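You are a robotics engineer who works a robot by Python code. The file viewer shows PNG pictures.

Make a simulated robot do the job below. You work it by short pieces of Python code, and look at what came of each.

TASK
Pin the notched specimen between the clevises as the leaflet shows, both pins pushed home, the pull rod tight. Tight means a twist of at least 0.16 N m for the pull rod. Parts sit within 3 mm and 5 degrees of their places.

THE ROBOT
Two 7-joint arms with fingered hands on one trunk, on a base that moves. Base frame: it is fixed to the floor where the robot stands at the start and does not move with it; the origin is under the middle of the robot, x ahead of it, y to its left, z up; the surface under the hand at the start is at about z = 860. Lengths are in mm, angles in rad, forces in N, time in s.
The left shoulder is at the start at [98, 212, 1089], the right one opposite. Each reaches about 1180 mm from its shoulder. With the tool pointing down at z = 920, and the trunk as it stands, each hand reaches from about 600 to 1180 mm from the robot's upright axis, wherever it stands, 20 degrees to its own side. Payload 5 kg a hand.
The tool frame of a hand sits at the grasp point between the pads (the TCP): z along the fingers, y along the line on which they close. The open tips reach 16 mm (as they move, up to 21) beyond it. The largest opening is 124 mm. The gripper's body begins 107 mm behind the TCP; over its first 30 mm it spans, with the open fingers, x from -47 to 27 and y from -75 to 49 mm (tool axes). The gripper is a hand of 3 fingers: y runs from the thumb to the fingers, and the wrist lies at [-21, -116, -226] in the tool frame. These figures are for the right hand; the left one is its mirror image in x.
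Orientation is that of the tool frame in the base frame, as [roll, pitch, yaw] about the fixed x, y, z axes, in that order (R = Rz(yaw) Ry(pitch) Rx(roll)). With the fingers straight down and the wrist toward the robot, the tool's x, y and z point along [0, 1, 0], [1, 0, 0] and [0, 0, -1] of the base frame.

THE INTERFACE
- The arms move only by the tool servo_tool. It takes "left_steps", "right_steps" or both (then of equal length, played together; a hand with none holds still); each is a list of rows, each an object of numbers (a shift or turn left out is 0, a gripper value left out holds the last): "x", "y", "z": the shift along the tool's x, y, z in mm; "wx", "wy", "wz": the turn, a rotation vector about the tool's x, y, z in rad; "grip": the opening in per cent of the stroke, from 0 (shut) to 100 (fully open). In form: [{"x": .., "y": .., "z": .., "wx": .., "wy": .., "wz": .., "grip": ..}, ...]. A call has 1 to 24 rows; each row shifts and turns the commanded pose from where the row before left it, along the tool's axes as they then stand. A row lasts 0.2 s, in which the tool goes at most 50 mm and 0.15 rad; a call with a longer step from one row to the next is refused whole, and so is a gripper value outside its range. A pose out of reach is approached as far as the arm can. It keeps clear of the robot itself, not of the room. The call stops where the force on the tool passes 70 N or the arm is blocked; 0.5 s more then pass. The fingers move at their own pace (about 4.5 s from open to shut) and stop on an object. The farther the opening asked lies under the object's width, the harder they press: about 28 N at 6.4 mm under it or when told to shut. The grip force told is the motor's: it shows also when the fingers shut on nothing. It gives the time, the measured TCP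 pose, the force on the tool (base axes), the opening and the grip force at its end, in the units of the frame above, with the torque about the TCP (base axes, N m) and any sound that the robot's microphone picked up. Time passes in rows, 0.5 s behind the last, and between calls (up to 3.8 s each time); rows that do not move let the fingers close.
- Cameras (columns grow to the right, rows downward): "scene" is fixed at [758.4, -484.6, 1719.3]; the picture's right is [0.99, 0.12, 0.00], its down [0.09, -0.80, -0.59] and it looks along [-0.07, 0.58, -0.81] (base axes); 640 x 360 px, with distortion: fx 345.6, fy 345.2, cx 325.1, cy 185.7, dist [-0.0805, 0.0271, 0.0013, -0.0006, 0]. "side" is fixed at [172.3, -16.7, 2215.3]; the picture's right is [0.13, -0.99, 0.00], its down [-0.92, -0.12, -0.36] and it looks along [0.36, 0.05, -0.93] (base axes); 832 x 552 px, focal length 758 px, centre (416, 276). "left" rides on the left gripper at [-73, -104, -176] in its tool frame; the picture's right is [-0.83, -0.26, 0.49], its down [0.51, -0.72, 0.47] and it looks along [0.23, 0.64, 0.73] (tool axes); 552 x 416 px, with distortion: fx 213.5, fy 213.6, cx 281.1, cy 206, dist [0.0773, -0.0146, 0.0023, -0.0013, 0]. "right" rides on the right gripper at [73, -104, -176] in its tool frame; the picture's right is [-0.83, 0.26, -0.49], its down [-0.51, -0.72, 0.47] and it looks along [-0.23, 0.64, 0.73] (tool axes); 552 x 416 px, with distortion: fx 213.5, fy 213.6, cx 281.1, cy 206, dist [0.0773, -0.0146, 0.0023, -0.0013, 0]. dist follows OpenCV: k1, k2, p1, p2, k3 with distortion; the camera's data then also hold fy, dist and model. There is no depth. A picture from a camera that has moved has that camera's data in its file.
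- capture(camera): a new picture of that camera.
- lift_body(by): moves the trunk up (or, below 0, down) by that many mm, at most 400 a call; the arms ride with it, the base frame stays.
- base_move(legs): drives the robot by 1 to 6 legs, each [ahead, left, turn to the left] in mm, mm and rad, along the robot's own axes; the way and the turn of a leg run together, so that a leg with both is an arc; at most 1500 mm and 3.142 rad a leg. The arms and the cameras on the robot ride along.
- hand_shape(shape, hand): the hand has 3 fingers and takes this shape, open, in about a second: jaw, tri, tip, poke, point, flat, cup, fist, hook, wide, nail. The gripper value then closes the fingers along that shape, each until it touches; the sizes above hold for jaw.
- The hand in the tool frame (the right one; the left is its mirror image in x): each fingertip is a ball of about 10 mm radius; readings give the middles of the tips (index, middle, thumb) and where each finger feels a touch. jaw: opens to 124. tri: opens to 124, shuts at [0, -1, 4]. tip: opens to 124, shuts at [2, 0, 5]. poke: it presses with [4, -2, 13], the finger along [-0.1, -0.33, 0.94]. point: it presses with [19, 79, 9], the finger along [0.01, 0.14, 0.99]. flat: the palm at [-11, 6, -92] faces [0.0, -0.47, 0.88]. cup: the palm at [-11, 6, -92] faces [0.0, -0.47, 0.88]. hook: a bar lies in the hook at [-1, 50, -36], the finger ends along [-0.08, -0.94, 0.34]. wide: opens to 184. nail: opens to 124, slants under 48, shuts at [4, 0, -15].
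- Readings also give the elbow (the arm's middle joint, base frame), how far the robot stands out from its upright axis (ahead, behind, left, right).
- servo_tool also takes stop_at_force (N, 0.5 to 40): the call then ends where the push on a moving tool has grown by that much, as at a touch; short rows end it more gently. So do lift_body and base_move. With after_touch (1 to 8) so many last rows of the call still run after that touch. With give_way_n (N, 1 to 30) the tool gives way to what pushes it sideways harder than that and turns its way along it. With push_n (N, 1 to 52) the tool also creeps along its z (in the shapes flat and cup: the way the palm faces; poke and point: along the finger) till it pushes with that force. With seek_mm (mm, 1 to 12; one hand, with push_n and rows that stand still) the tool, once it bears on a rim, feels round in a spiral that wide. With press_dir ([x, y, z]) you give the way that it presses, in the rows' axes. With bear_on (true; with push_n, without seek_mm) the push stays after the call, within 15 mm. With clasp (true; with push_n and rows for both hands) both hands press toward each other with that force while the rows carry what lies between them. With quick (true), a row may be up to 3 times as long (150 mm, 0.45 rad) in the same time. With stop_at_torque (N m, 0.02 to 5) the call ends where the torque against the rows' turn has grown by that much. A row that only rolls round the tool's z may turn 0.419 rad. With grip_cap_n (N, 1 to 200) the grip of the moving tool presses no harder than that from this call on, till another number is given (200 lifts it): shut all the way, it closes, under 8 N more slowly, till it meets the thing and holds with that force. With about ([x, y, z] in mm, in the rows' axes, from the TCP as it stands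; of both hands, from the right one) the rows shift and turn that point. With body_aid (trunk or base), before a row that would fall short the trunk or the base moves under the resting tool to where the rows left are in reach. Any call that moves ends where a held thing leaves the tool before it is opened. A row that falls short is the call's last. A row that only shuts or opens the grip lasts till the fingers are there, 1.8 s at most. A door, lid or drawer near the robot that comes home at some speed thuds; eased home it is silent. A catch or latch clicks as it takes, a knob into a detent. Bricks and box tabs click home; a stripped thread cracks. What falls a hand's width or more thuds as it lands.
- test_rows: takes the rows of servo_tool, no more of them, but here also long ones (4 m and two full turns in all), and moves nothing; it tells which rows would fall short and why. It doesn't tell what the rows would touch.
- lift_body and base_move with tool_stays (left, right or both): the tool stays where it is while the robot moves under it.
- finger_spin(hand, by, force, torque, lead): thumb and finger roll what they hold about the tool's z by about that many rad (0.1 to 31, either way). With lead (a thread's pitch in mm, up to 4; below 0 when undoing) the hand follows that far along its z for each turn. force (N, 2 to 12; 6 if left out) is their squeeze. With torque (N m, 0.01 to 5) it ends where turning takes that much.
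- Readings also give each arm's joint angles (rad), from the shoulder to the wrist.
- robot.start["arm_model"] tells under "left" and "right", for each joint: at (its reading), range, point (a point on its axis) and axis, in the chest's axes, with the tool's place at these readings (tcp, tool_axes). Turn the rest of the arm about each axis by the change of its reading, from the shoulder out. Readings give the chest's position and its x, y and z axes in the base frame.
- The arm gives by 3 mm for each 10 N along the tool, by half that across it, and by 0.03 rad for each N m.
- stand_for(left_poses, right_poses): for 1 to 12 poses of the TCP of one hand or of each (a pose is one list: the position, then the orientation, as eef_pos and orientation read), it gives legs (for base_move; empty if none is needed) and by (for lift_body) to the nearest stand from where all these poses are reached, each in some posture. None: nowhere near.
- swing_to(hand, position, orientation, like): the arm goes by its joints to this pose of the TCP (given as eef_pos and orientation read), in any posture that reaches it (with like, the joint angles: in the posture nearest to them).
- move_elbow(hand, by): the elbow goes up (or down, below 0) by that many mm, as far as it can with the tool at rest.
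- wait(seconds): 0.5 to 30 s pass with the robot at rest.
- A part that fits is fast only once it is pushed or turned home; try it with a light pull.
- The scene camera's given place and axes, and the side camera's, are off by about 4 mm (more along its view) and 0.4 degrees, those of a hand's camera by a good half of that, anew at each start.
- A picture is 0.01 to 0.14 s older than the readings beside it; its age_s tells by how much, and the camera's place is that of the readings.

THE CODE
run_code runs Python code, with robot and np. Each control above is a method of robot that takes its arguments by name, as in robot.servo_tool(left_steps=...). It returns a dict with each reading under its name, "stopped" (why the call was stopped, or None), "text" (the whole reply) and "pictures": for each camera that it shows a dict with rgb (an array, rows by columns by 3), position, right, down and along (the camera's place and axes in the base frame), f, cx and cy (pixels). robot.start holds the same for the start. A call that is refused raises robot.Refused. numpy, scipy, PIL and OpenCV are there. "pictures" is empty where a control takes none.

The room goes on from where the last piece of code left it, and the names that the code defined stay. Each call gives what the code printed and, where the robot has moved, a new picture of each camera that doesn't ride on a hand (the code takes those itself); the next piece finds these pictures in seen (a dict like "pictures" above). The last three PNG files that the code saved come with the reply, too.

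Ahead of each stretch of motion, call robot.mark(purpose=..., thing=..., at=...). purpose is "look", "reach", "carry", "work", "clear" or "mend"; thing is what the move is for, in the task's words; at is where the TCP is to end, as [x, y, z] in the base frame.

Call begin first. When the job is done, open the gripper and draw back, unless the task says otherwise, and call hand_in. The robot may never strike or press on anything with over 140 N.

Request:
begin()

```text
The code runs in /workdir/runs/start0.
clock: 0.0
left_eef_pos: [717.6, 317.3, 1131.6]
left_orientation: [3.142, 0.001, 1.572]
left_wrist_force: [-0.5, -0.4, 0.4]
left_torque: [0.0, 0.0, 0.01]
left_opening: 123.8
left_finger_force: 0.0
left_shape: jaw
left_fingertips: [[-9.1, 71.5, 3.9], [16.1, 70.8, 5.2], [0.2, -71.8, 1.9]]
left_joint angles: [1.871, 0.822, -0.449, 1.925, 1.059, -2.011, 0.627]
left_elbow: [428.0, 549.4, 1011.4]
right_eef_pos: [657.7, -180.4, 1184.7]
right_orientation: [-3.14, -0.002, 1.57]
right_wrist_force: [0.7, -1.3, 0.7]
right_torque: [-0.02, -0.03, -0.04]
right_opening: 123.8
right_finger_force: 0.0
right_shape: jaw
right_fingertips: [[9.4, 70.9, 4.1], [-15.9, 71.8, 4.5], [0.0, -72.2, 2.0]]
right_joint angles: [2.222, 0.777, -0.805, 2.032, 1.286, -2.011, 1.023]
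right_elbow: [456.3, -531.9, 1120.9]
trunk travel left (down, up): [-278.0, 285.0]
robot x, y, heading: [0.6, 1.8, -0.003]
stands out: [814.0, 297.0, 649.0, 623.0]
chest position: [82.2, -0.3, 1101.3]
chest axes: [[0.8089, 0.0, -0.5879], [0.0, 1.0, 0.0], [0.5879, 0.0, 0.8089]]
at 0 s; pictures: scene, side
```

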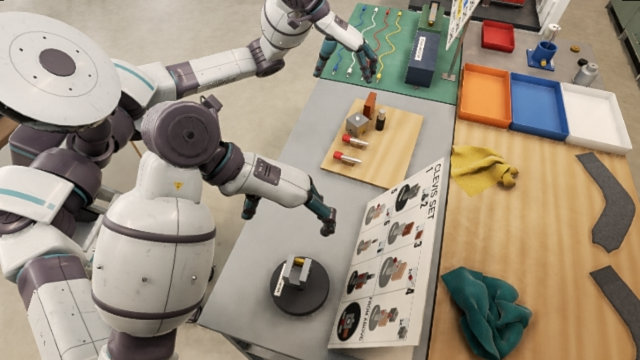

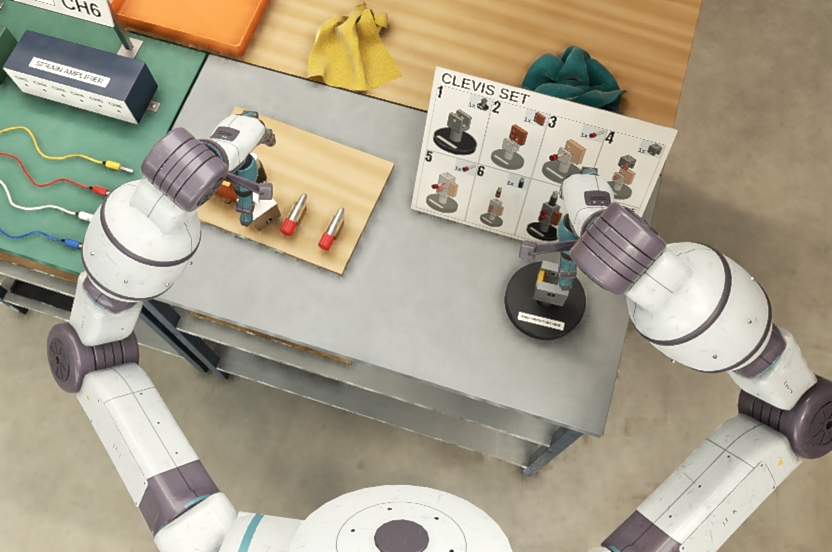

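```python
from PIL import Image
import cv2
print(robot.start.keys())
P={}
for c in ['scene','side','left','right']:
    r=robot.capture(camera=c)
    p=r['pictures'][c]; P[c]=p
    print(c,{k:v for k,v in p.items() if k!='rgb'},p['rgb'].shape)
def save(p,name,box=None,s=1):
    a=p['rgb'] if isinstance(p,dict) else p
    im=Image.fromarray(a.astype(np.uint8))
    if box: im=im.crop(box)
    im=im.resize((int(im.width*s),int(im.height*s)),Image.LANCZOS); im.save(name)
save(P['left'],'l.png',s=2);save(P['right'],'r.png',s=2);save(P['side'],'s.png',(400,50,690,350),4)
print(robot.start['arm_model'])
```

```text
dict_keys(['stopped', 'text', 'clock', 'left_eef_pos', 'left_orientation', 'left_wrist_force', 'left_torque', 'left_opening', 'left_finger_force', 'left_shape', 'left_fingertips', 'left_joint angles', 'left_elbow', 'right_eef_pos', 'right_orientation', 'right_wrist_force', 'right_torque', 'right_opening', 'right_finger_force', 'right_shape', 'right_fingertips', 'right_joint angles', 'right_elbow', 'trunk travel left (down, up)', 'robot x, y, heading', 'stands out', 'chest position', 'chest axes', 'pictures', 'arm_model'])
scene {'position': array([ 758.4, -484.6, 1719.3]), 'right': array([0.9933, 0.1158, 0.    ]), 'down': array([ 0.0936, -0.8031, -0.5884]), 'along': array([-0.0681,  0.5845, -0.8085]), 'f': 345.6, 'cx': 325.1, 'cy': 185.7, 'fy': 345.2, 'dist': array([-0.0805,  0.0271,  0.0013, -0.0006,  0.    ]), 'model': 'radial', 'age_s': 0.111} (360, 640, 3)
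side {'position': array([ 172.3,  -16.7, 2215.3]), 'right': array([ 0.1323, -0.9912,  0.    ]), 'down': array([-0.9246, -0.1234, -0.3603]), 'along': array([ 0.3571,  0.0477, -0.9328]), 'f': 758.3, 'cx': 416.0, 'cy': 276.0, 'age_s': 0.143} (552, 832, 3)
left {'position': array([ 614.7,  242.7, 1309.7]), 'right': array([-0.2629, -0.8298, -0.4922]), 'down': array([-0.7226,  0.5075, -0.4694]), 'along': array([ 0.6393,  0.2322, -0.733 ]), 'f': 213.5, 'cx': 281.1, 'cy': 206.0, 'fy': 213.6, 'dist': array([ 0.0773, -0.0146,  0.0023, -0.0013,  0.    ]), 'model': 'radial', 'age_s': 0.13} (416, 552, 3)
right {'position': array([ 553.1, -107.1, 1361. ]), 'right': array([ 0.262 , -0.8303,  0.4919]), 'down': array([-0.7222, -0.5068, -0.4707]), 'along': array([ 0.6401, -0.232 , -0.7324]), 'f': 213.5, 'cx': 281.1, 'cy': 206.0, 'fy': 213.6, 'dist': array([ 0.0773, -0.0146,  0.0023, -0.0013,  0.    ]), 'model': 'radial', 'age_s': 0.111} (416, 552, 3)
{'left': {'at': [1.87187, 0.8217, -0.4482, 1.92492, 1.05941, -2.0101, 0.6271], 'range': [[-1.15192, 2.96706], [-0.40143, 2.56563], [-2.56563, 2.56563], [0.03491, 2.51327], [-2.86234, 2.86234], [-2.00713, 2.00713], [-3.00197, 3.00197]], 'point': [[20.0, 127.9, 0.0], [20.0, 211.7, 0.0], [113.3, 316.8, 29.0], [332.4, 551.4, 130.9], [327.7, 497.4, 266.2], [270.0, 338.1, 514.1], [322.6, 338.1, 498.0]], 'axis': [[0.0, -1.0, 0.0], [-0.2965, 0.0, 0.955], [-0.6504, -0.7323, -0.202], [0.7587, -0.6138, -0.2182], [0.1919, 0.5307, -0.8255], [-0.1716, -0.8101, -0.5606], [-0.9562, -0.0001, 0.2928]], 'slides': [False, False, False, False, False, False, False], 'tcp': [496.2, 316.7, 399.7], 'tool_axes': [[-0.0002, 1.0, -0.0005], [0.8093, 0.0005, 0.5874], [0.5874, -0.0003, -0.8093]]}, 'right': {'at': [2.2218, 0.77702, -0.80512, 2.03156, 1.28701, -2.0101, 1.02276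], 'range': [[-1.15192, 2.96706], [-0.40143, 2.56563], [-2.56563, 2.56563], [0.03491, 2.51327], [-2.86234, 2.86234], [-2.00713, 2.00713], [-3.00197, 3.00197]], 'point': [[20.0, -128.0, 0.0], [20.0, -211.7, 0.0], [101.4, -312.4, 62.0], [290.7, -528.7, 237.5], [270.8, -433.9, 346.5], [190.2, -202.0, 519.4], [242.8, -202.0, 503.3]], 'axis': [[0.0, -1.0, 0.0], [0.606, 0.0, -0.7955], [0.5672, -0.7011, 0.4321], [-0.8234, -0.4941, 0.2791], [-0.2682, 0.7722, 0.576], [0.2496, -0.5217, 0.8158], [0.9562, -0.0002, -0.2927]], 'slides': [False, False, False, False, False, False, False], 'tcp': [416.4, -180.7, 405.0], 'tool_axes': [[0.0005, 1.0, 0.0007], [0.8092, -0.0008, 0.5875], [0.5875, 0.0003, -0.8092]]}}
at 0 s; pictures: l.png, r.png, s.png
```

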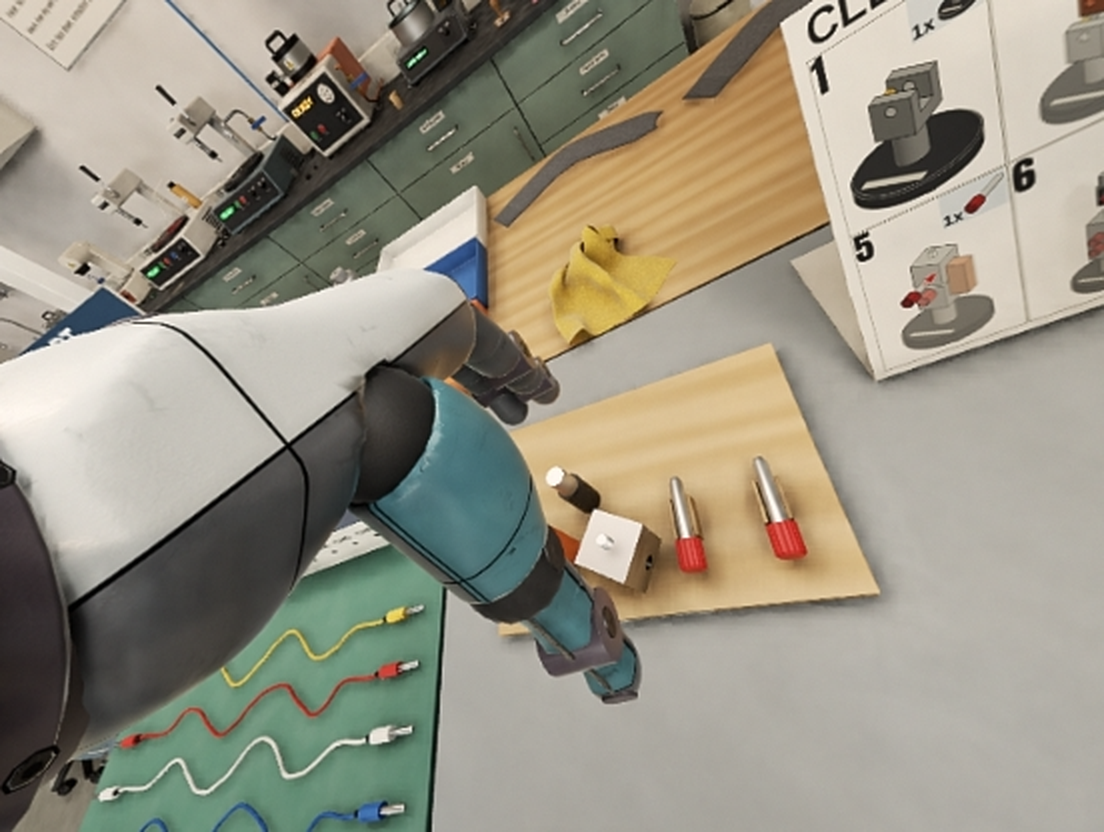

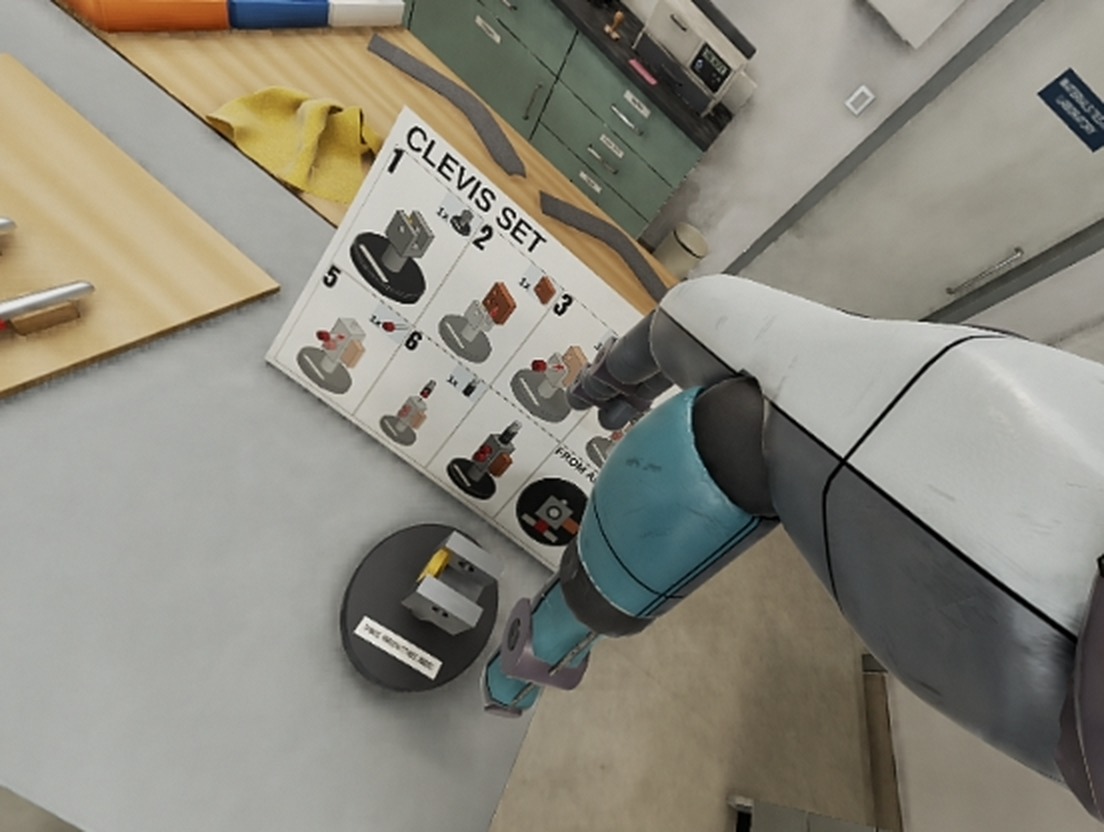

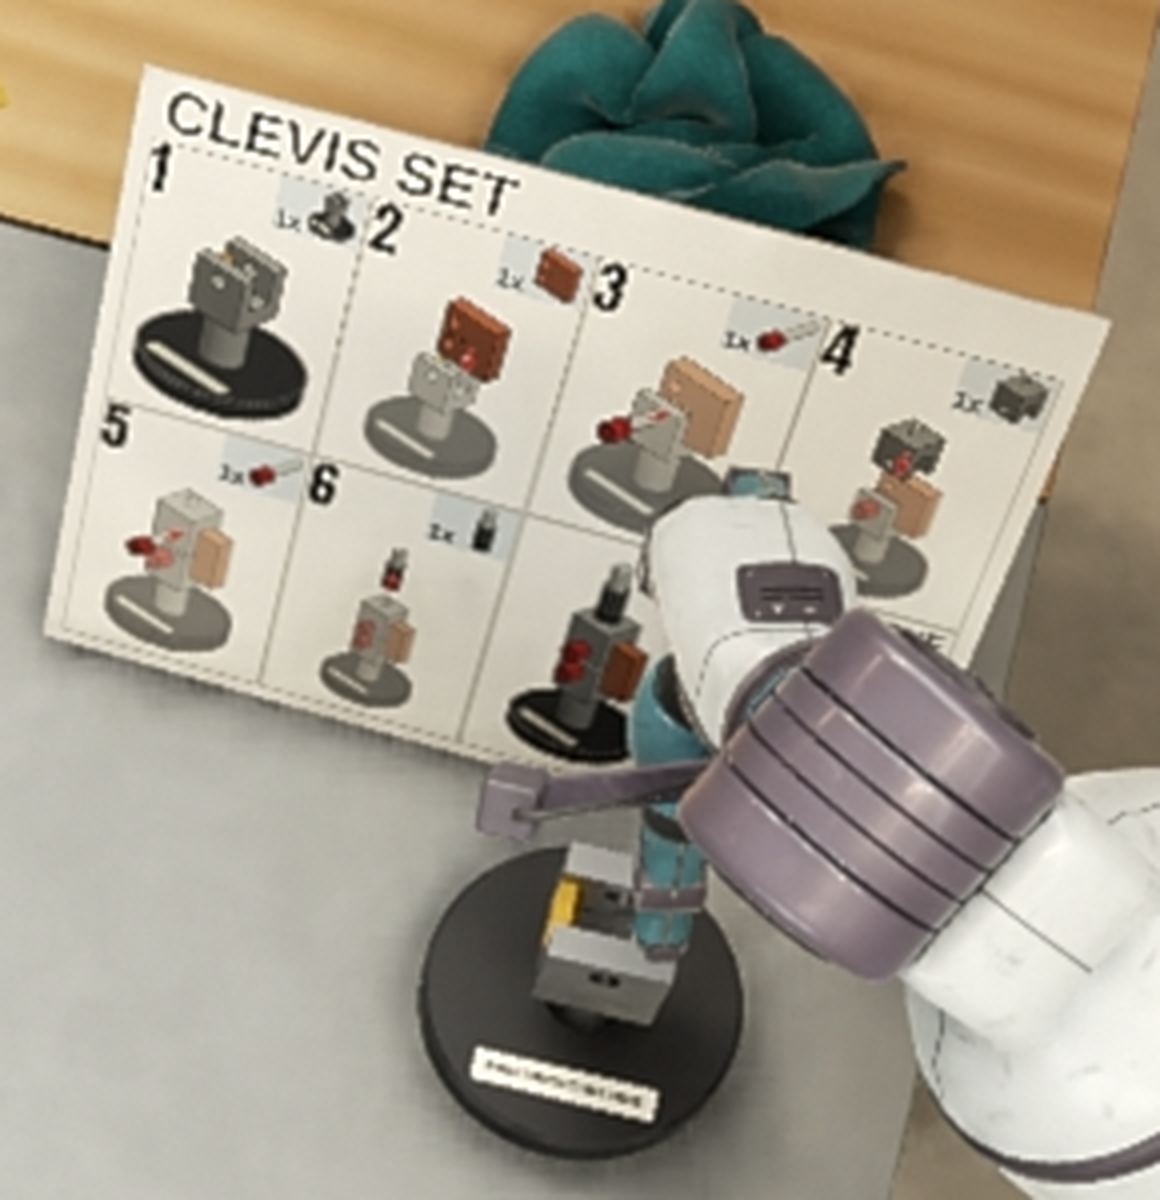

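```python
def cap(c,n=4):
    acc=None
    for i in range(n):
        p=robot.capture(camera=c)['pictures'][c]
        acc=p['rgb'].astype(float) if acc is None else acc+p['rgb']
    p=dict(p); p['rgb']=(acc/n).round().astype(np.uint8); return p
for c in P: P[c]=cap(c,6)
P0=dict(P)
save(P['scene'],'a.png',(310,80,430,200),9)
save(P['scene'],'b.png',(250,150,460,360),6)
save(P['left'],'c.png',(240,190,440,320),6)
print(robot.capture(camera='side')['text'])
```

```text
taken
at 0 s; pictures: a.png, b.png, c.png
```

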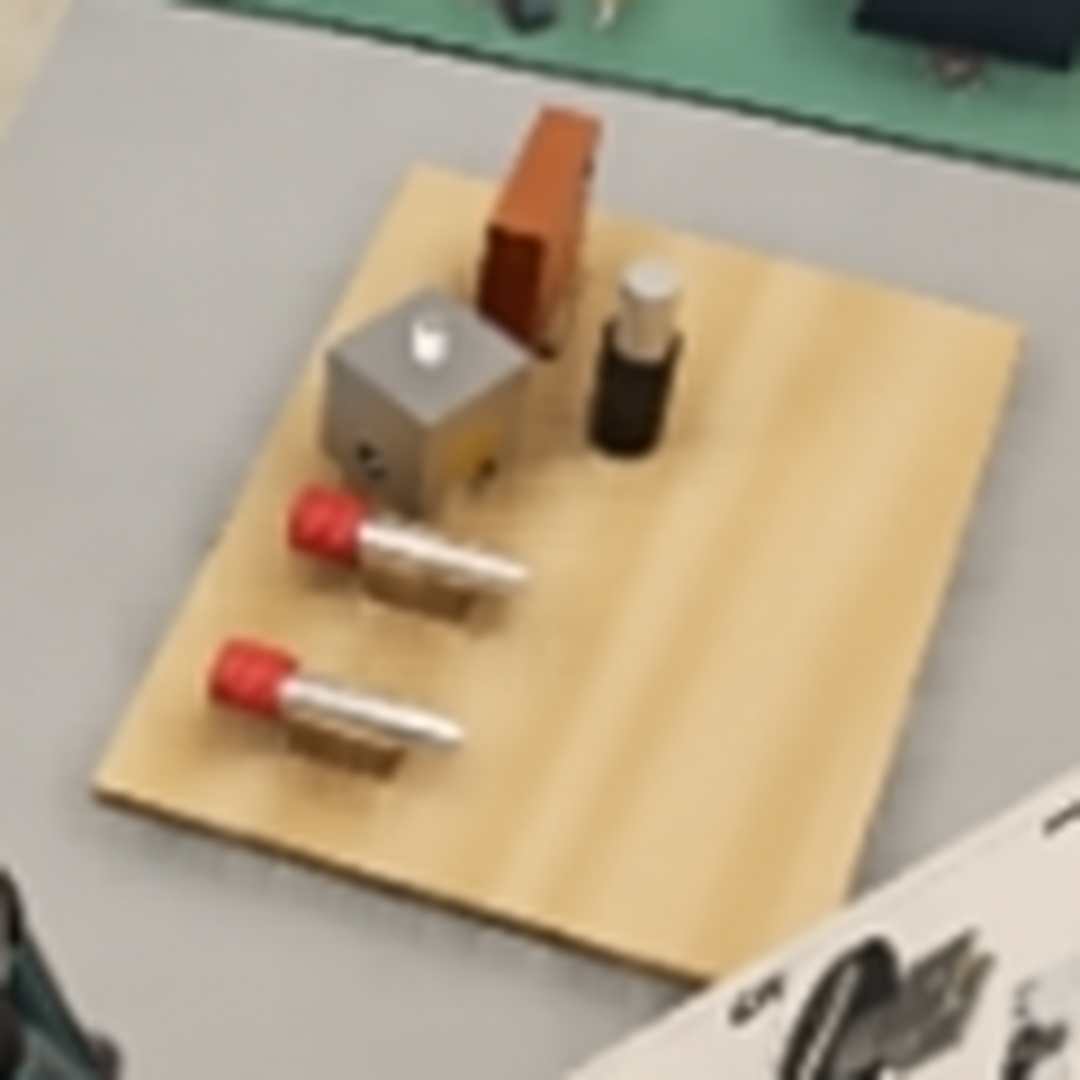

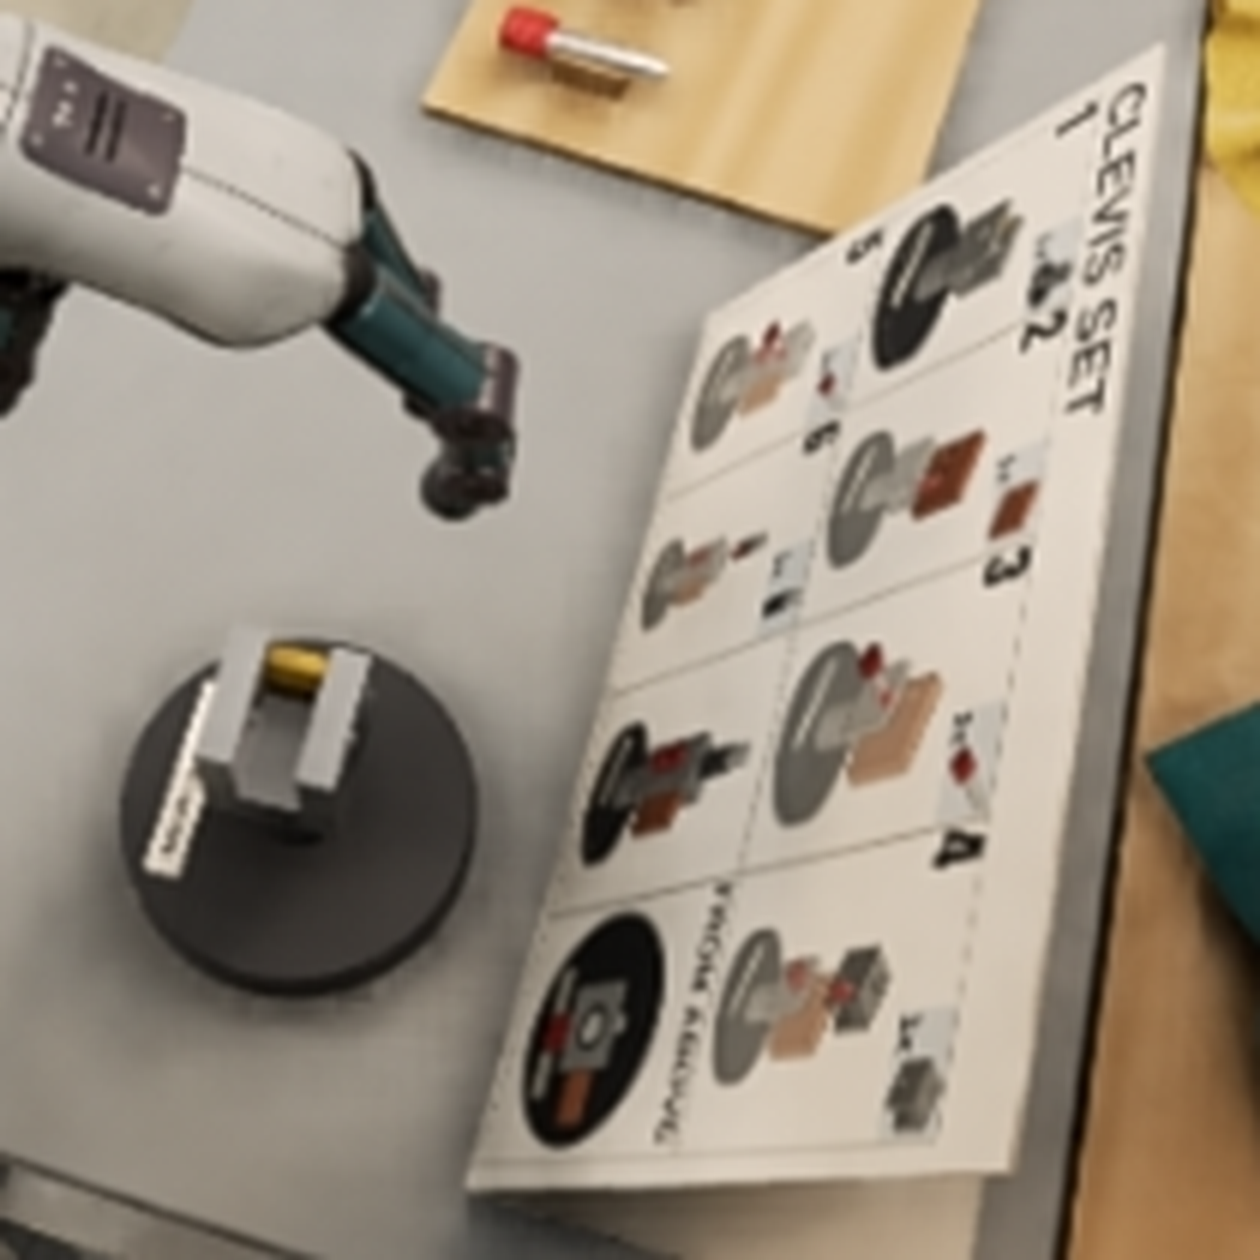

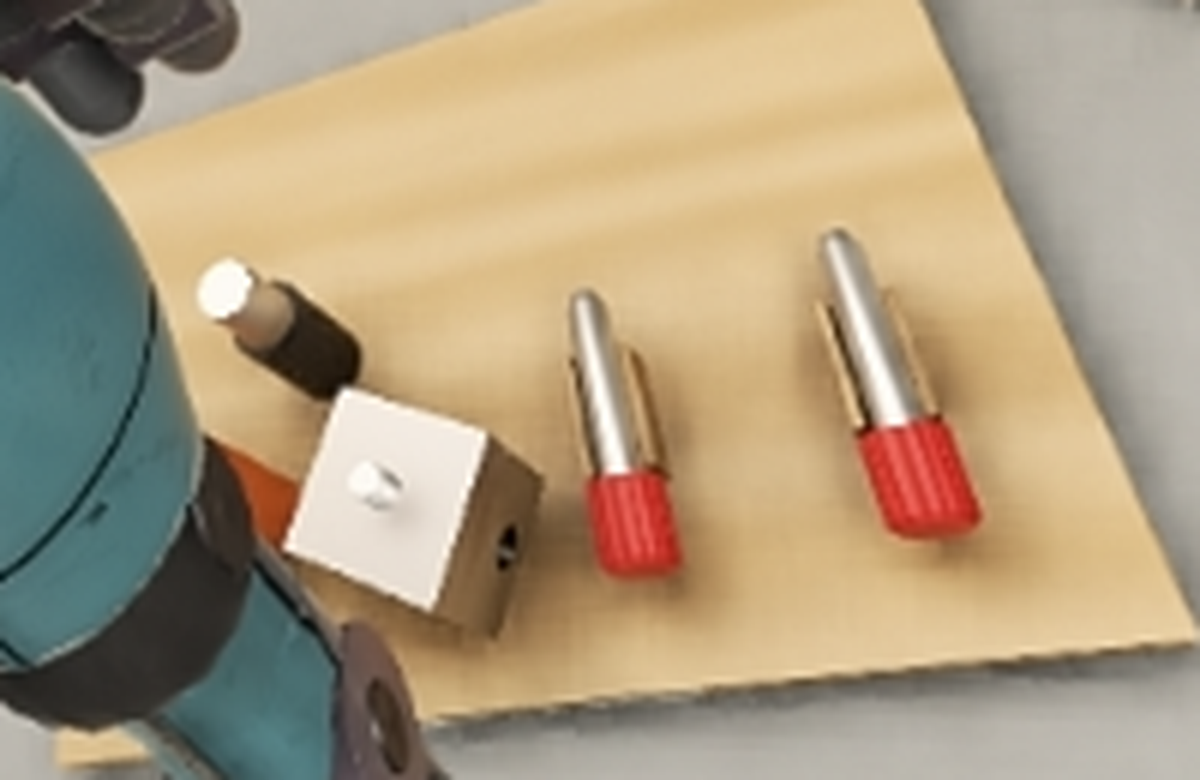

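```python
save(P['right'],'a.png',(125,45,325,295),5)
save(P['right'],'b.png',(160,250,270,355),10)
save(P['left'],'c.png',(385,0,552,195),6)
```

```text
at 0 s; pictures: a.png, b.png, c.png
```

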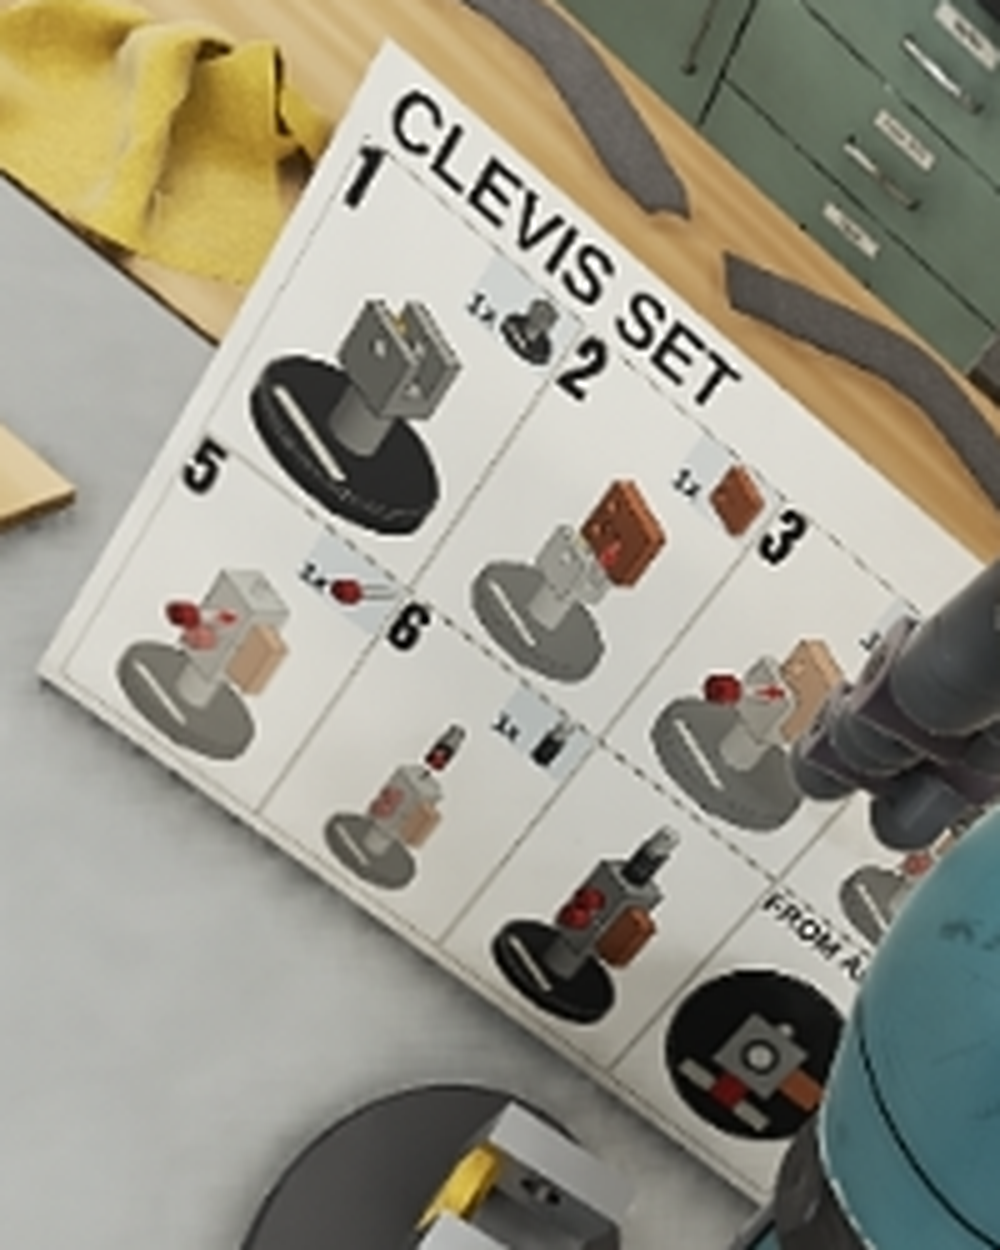

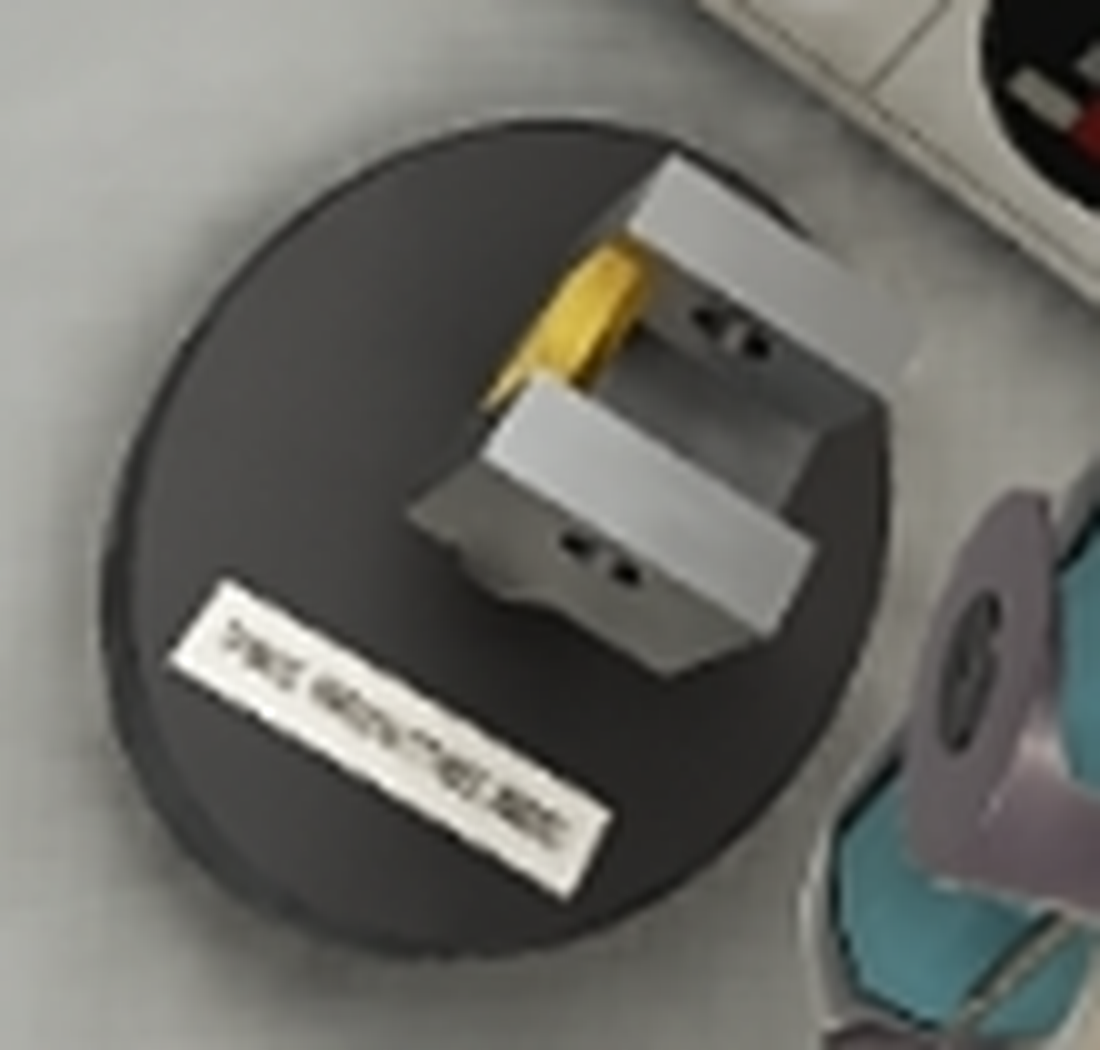

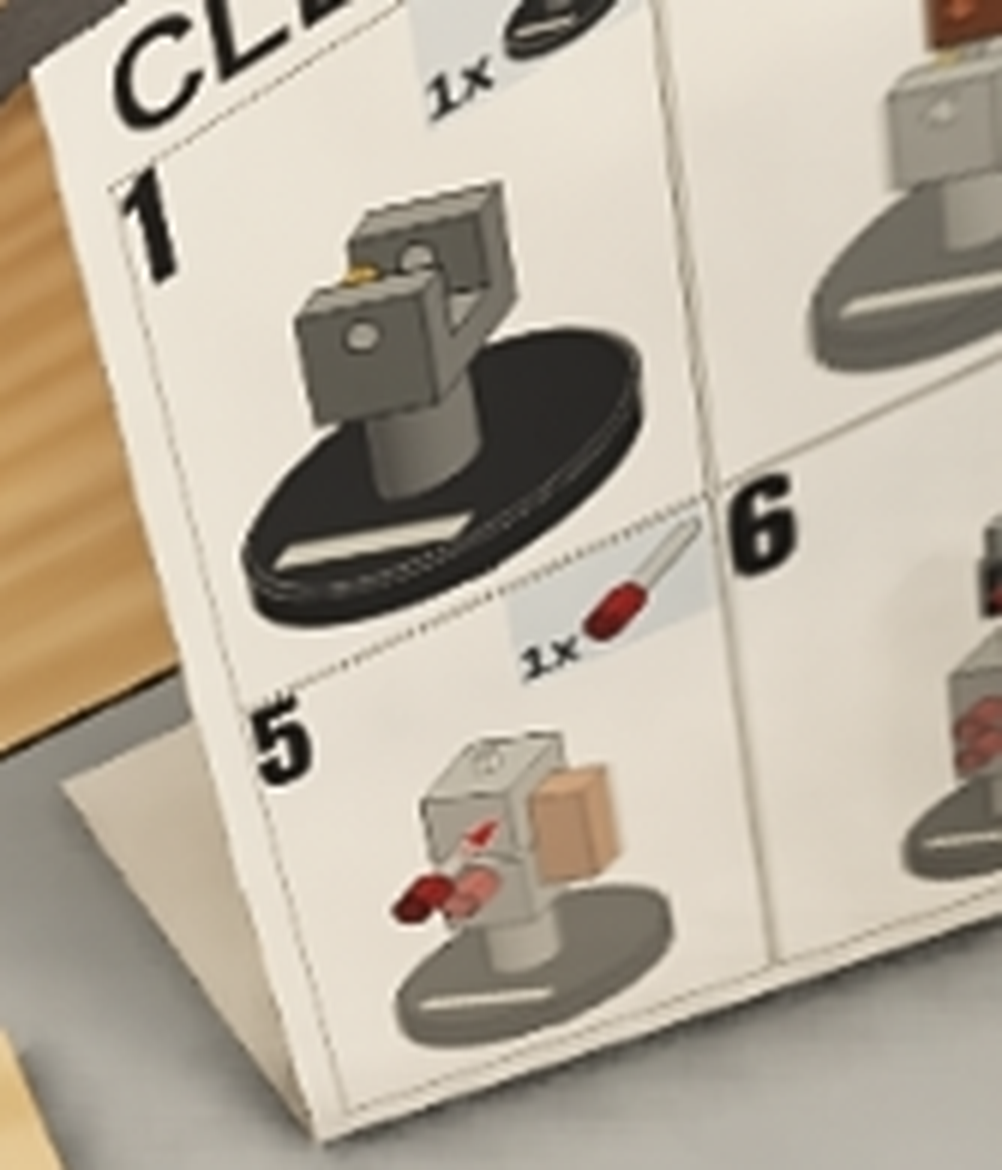

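```python
save(P['side'],'a.png',(190,140,370,280),7)
save(P['side'],'b.png',(495,245,595,345),10)
save(P['side'],'c.png',(410,80,675,245),6)
```

```text
at 0 s; pictures: a.png, b.png, c.png
```

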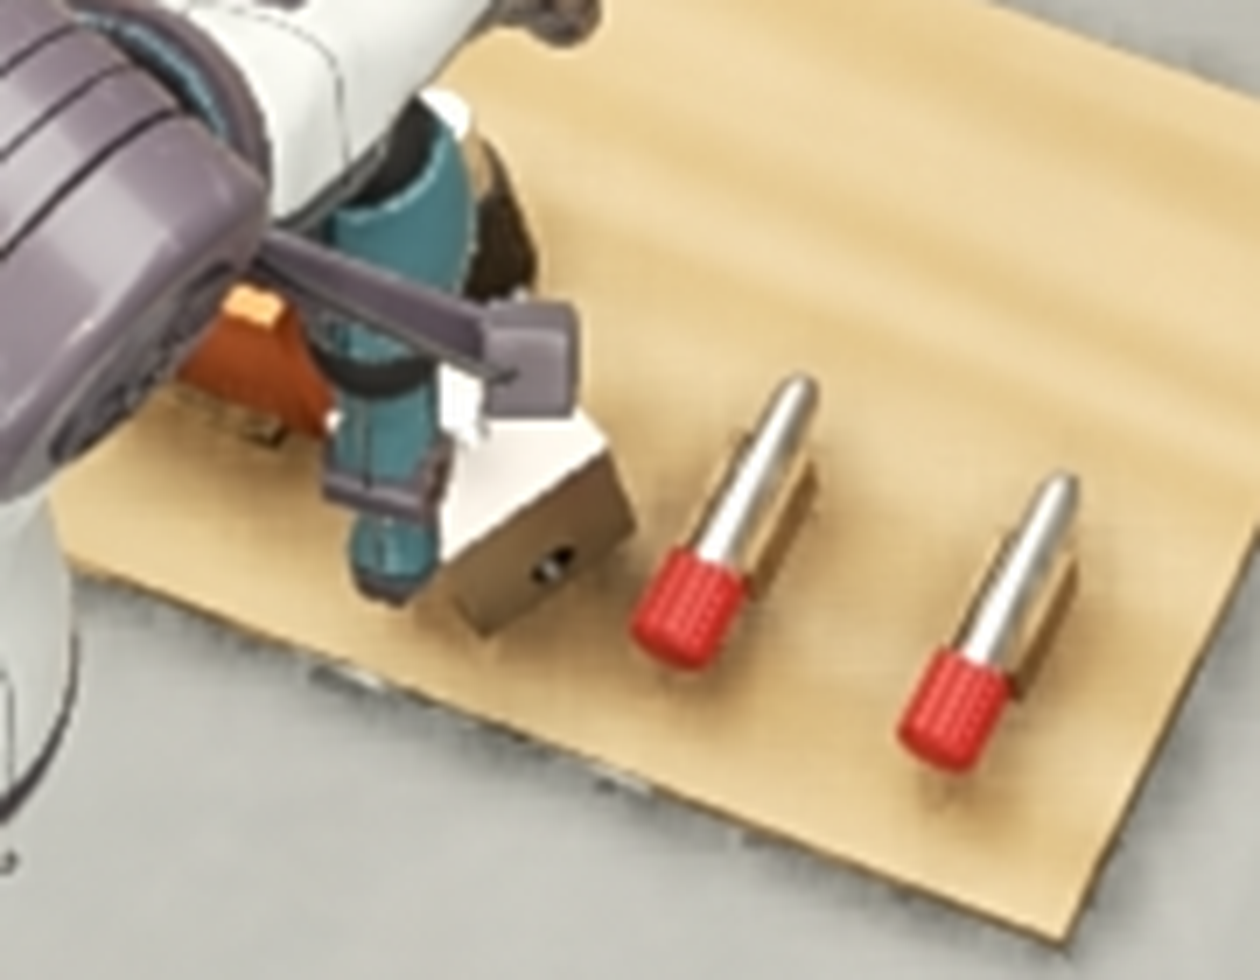

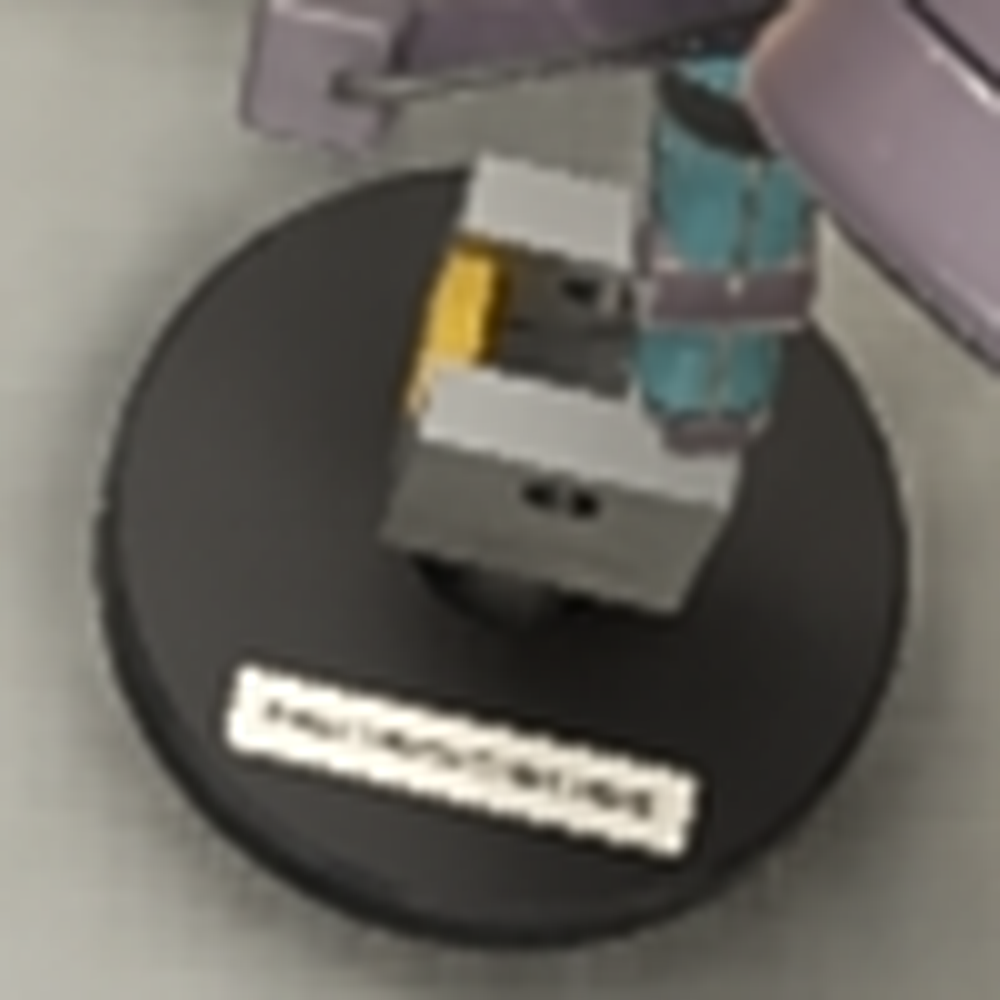

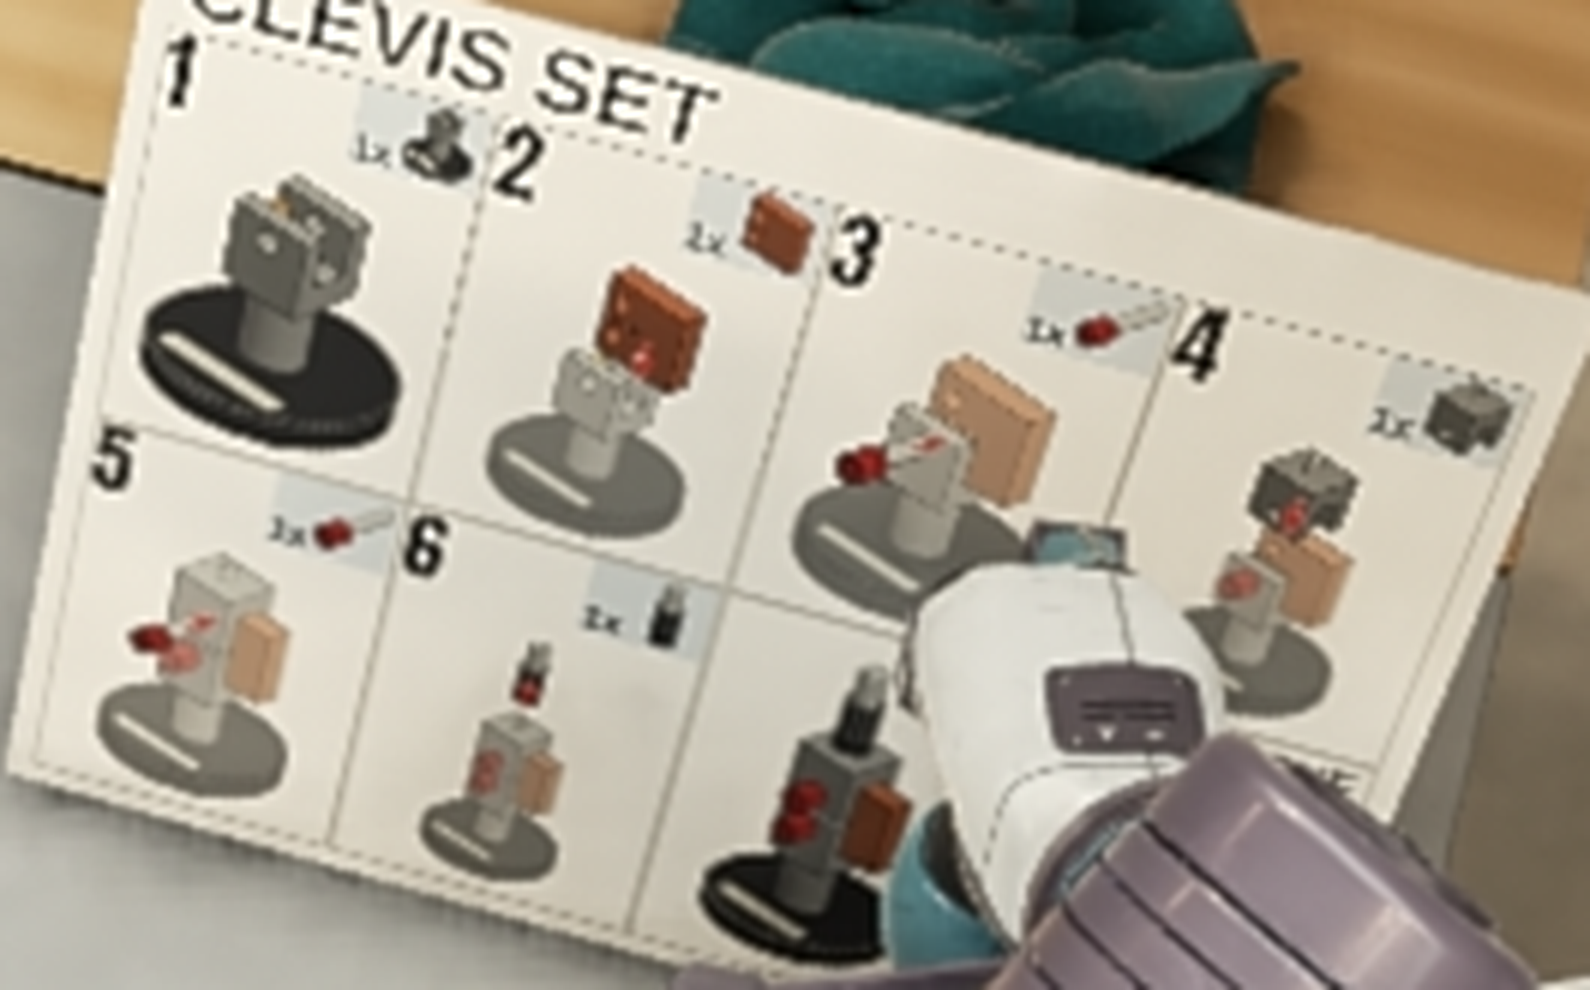

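```python
from scipy.spatial.transform import Rotation as Rot
from scipy.optimize import least_squares
np.set_printoptions(precision=2,suppress=True,linewidth=160)
def KD(p):
    K=np.array([[p['f'],0,p['cx']],[0,p.get('fy',p['f']),p['cy']],[0,0,1.]]); D=np.array(p.get('dist',np.zeros(5)),float); return K,D
def Rc(p):
    M=np.array([p['right'],p['down'],p['along']],float); u,_,vt=np.linalg.svd(M); return u@vt
OFF=0.0
def ray(p,uv):
    K,D=KD(p)
    x=cv2.undistortPointsIter(np.array([[uv]],float)-OFF,K,D,None,None,(3,100,1e-9))[0,0] if hasattr(cv2,'undistortPointsIter') else cv2.undistortPoints(np.array([[uv]],float)-OFF,K,D)[0,0]
    d=Rc(p).T@np.array([x[0],x[1],1]); return np.array(p['position'],float),d/np.linalg.norm(d)
def proj(p,X):
    K,D=KD(p); X=np.atleast_2d(np.array(X,float)); Xc=(X-p['position'])@Rc(p).T
    return cv2.projectPoints(Xc,np.zeros(3),np.zeros(3),K,D)[0][:,0]+OFF
def atz(p,uv,z):
    o,d=ray(p,uv); return o+d*(z-o[2])/d[2]
def tri(obs):
    A=np.zeros((3,3));b=np.zeros(3);rs=[]
    for p,uv in obs:
        o,d=ray(p,uv);M=np.eye(3)-np.outer(d,d);A+=M;b+=M@o;rs.append((o,M))
    X=np.linalg.solve(A,b); return X,np.array([np.linalg.norm(M@(X-o)) for o,M in rs])
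def C(x0,y0,s): return lambda u,v:(x0+u/s,y0+v/s)
sa=C(310,80,9); sb=C(250,150,6); lc=C(240,190,6); rb=C(160,250,10); da=C(190,140,7); db=C(495,245,10)
S,Dd,L,R=P0['scene'],P0['side'],P0['left'],P0['right']
pts={
'board near-right':[(S,sa(92,783)),(Dd,da(1063,940)),(L,lc(1195,642))],
'clev front-left top':[(Dd,db(418,437)),(R,rb(482,457)),(S,sb(232,630))],
'clev front-right top':[(Dd,db(730,505)),(R,rb(770,640)),(S,sb(196,754))],
'clev back-left top':[(Dd,db(482,155)),(R,rb(675,153)),(S,sb(371,655))],
'clev back-right top':[(R,rb(925,325)),(S,sb(337,789))],
'clev frontin-left':[(Dd,db(436,366)),(R,rb(537,371))],
'clev frontin-right':[(R,rb(818,547)),(S,sb(235,763))],
'clev backin-left':[(Dd,db(464,226)),(R,rb(627,228)),(S,sb(335,647))],
'clev backin-right':[(R,rb(888,402)),(S,sb(299,780))],
'front hole':[(Dd,db(560,498)),(R,rb(603,560))],
'back hole':[(Dd,db(603,293)),(R,rb(733,333))],
'pin1 tip':[(S,sa(466,738)),(Dd,da(1067,474)),(L,lc(832,230))],
'pin2 tip':[(S,sa(534,577)),(Dd,da(806,375)),(L,lc(583,290))],
'pin1 head':[(S,sa(252,678)),(Dd,da(955,710)),(L,lc(920,478))],
'pin2 head':[(S,sa(328,524)),(Dd,da(692,608)),(L,lc(634,523))],
'UC corner near scene':[(S,sa(427,422)),(Dd,da(609,441)),(L,lc(487,431))],
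'UC corner robot':[(S,sa(325,356)),(L,lc(432,612))],
'UC corner far':[(S,sa(535,356)),(L,lc(343,386))],
'UC corner left':[(S,sa(432,288)),(L,lc(285,548))],
'stud top':[(S,sa(430,328)),(L,lc(364,478))],
'rod top':[(S,sa(652,280)),(L,lc(225,290))],
'spec top near-robot':[(S,sa(489,222)),(Dd,da(272,325))],
'spec top far':[(S,sa(545,233)),(Dd,da(288,298))],
}
for k,v in pts.items(): print(k,*tri(v))
```

```text
board near-right [666.67 191.08 882.49] [2.35 1.   1.94]
clev front-left top [ 639.85 -162.82  997.36] [2.85 1.63 2.58]
clev front-right top [ 634.08 -215.11  999.56] [2.48 2.57 0.49]
clev back-left top [ 692.87 -168.86  999.95] [2.2  1.58 1.4 ]
clev back-right top [ 686.23 -221.27  995.43] [0.28 0.28]
clev frontin-left [ 647.04 -160.78 1019.61] [0.99 0.99]
clev frontin-right [ 647.64 -216.59  996.44] [0.81 0.81]
clev backin-left [ 678.98 -166.98  999.6 ] [2.56 1.82 1.45]
clev backin-right [ 672.04 -219.67  995.69] [0.35 0.35]
front hole [ 632.16 -185.2  1002.98] [1.33 1.33]
back hole [ 670.06 -190.01 1002.37] [1.69 1.69]
pin1 tip [792.87 207.06 906.84] [2.18 1.54 1.22]
pin2 tip [812.6  282.88 908.49] [1.79 1.67 1.18]
pin1 head [718.83 225.6  906.92] [3.07 1.44 1.72]
pin2 head [738.94 301.15 907.9 ] [2.86 1.35 1.7 ]
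UC corner near scene [770.54 324.44 939.95] [2.6  1.52 1.58]
UC corner robot [731.92 360.98 933.38] [2.84 2.84]
UC corner far [806.38 361.91 940.1 ] [1.25 1.25]
UC corner left [767.94 398.64 936.62] [2.22 2.22]
stud top [768.84 360.72 951.82] [2.89 2.89]
rod top [845.56 381.91 963.66] [1.61 1.61]
spec top near-robot [785.93 417.65 953.24] [1.18 1.18]
spec top far [803.86 421.17 943.36] [3.3 3.3]
at 0 s; pictures: none, as the robot has not moved
```

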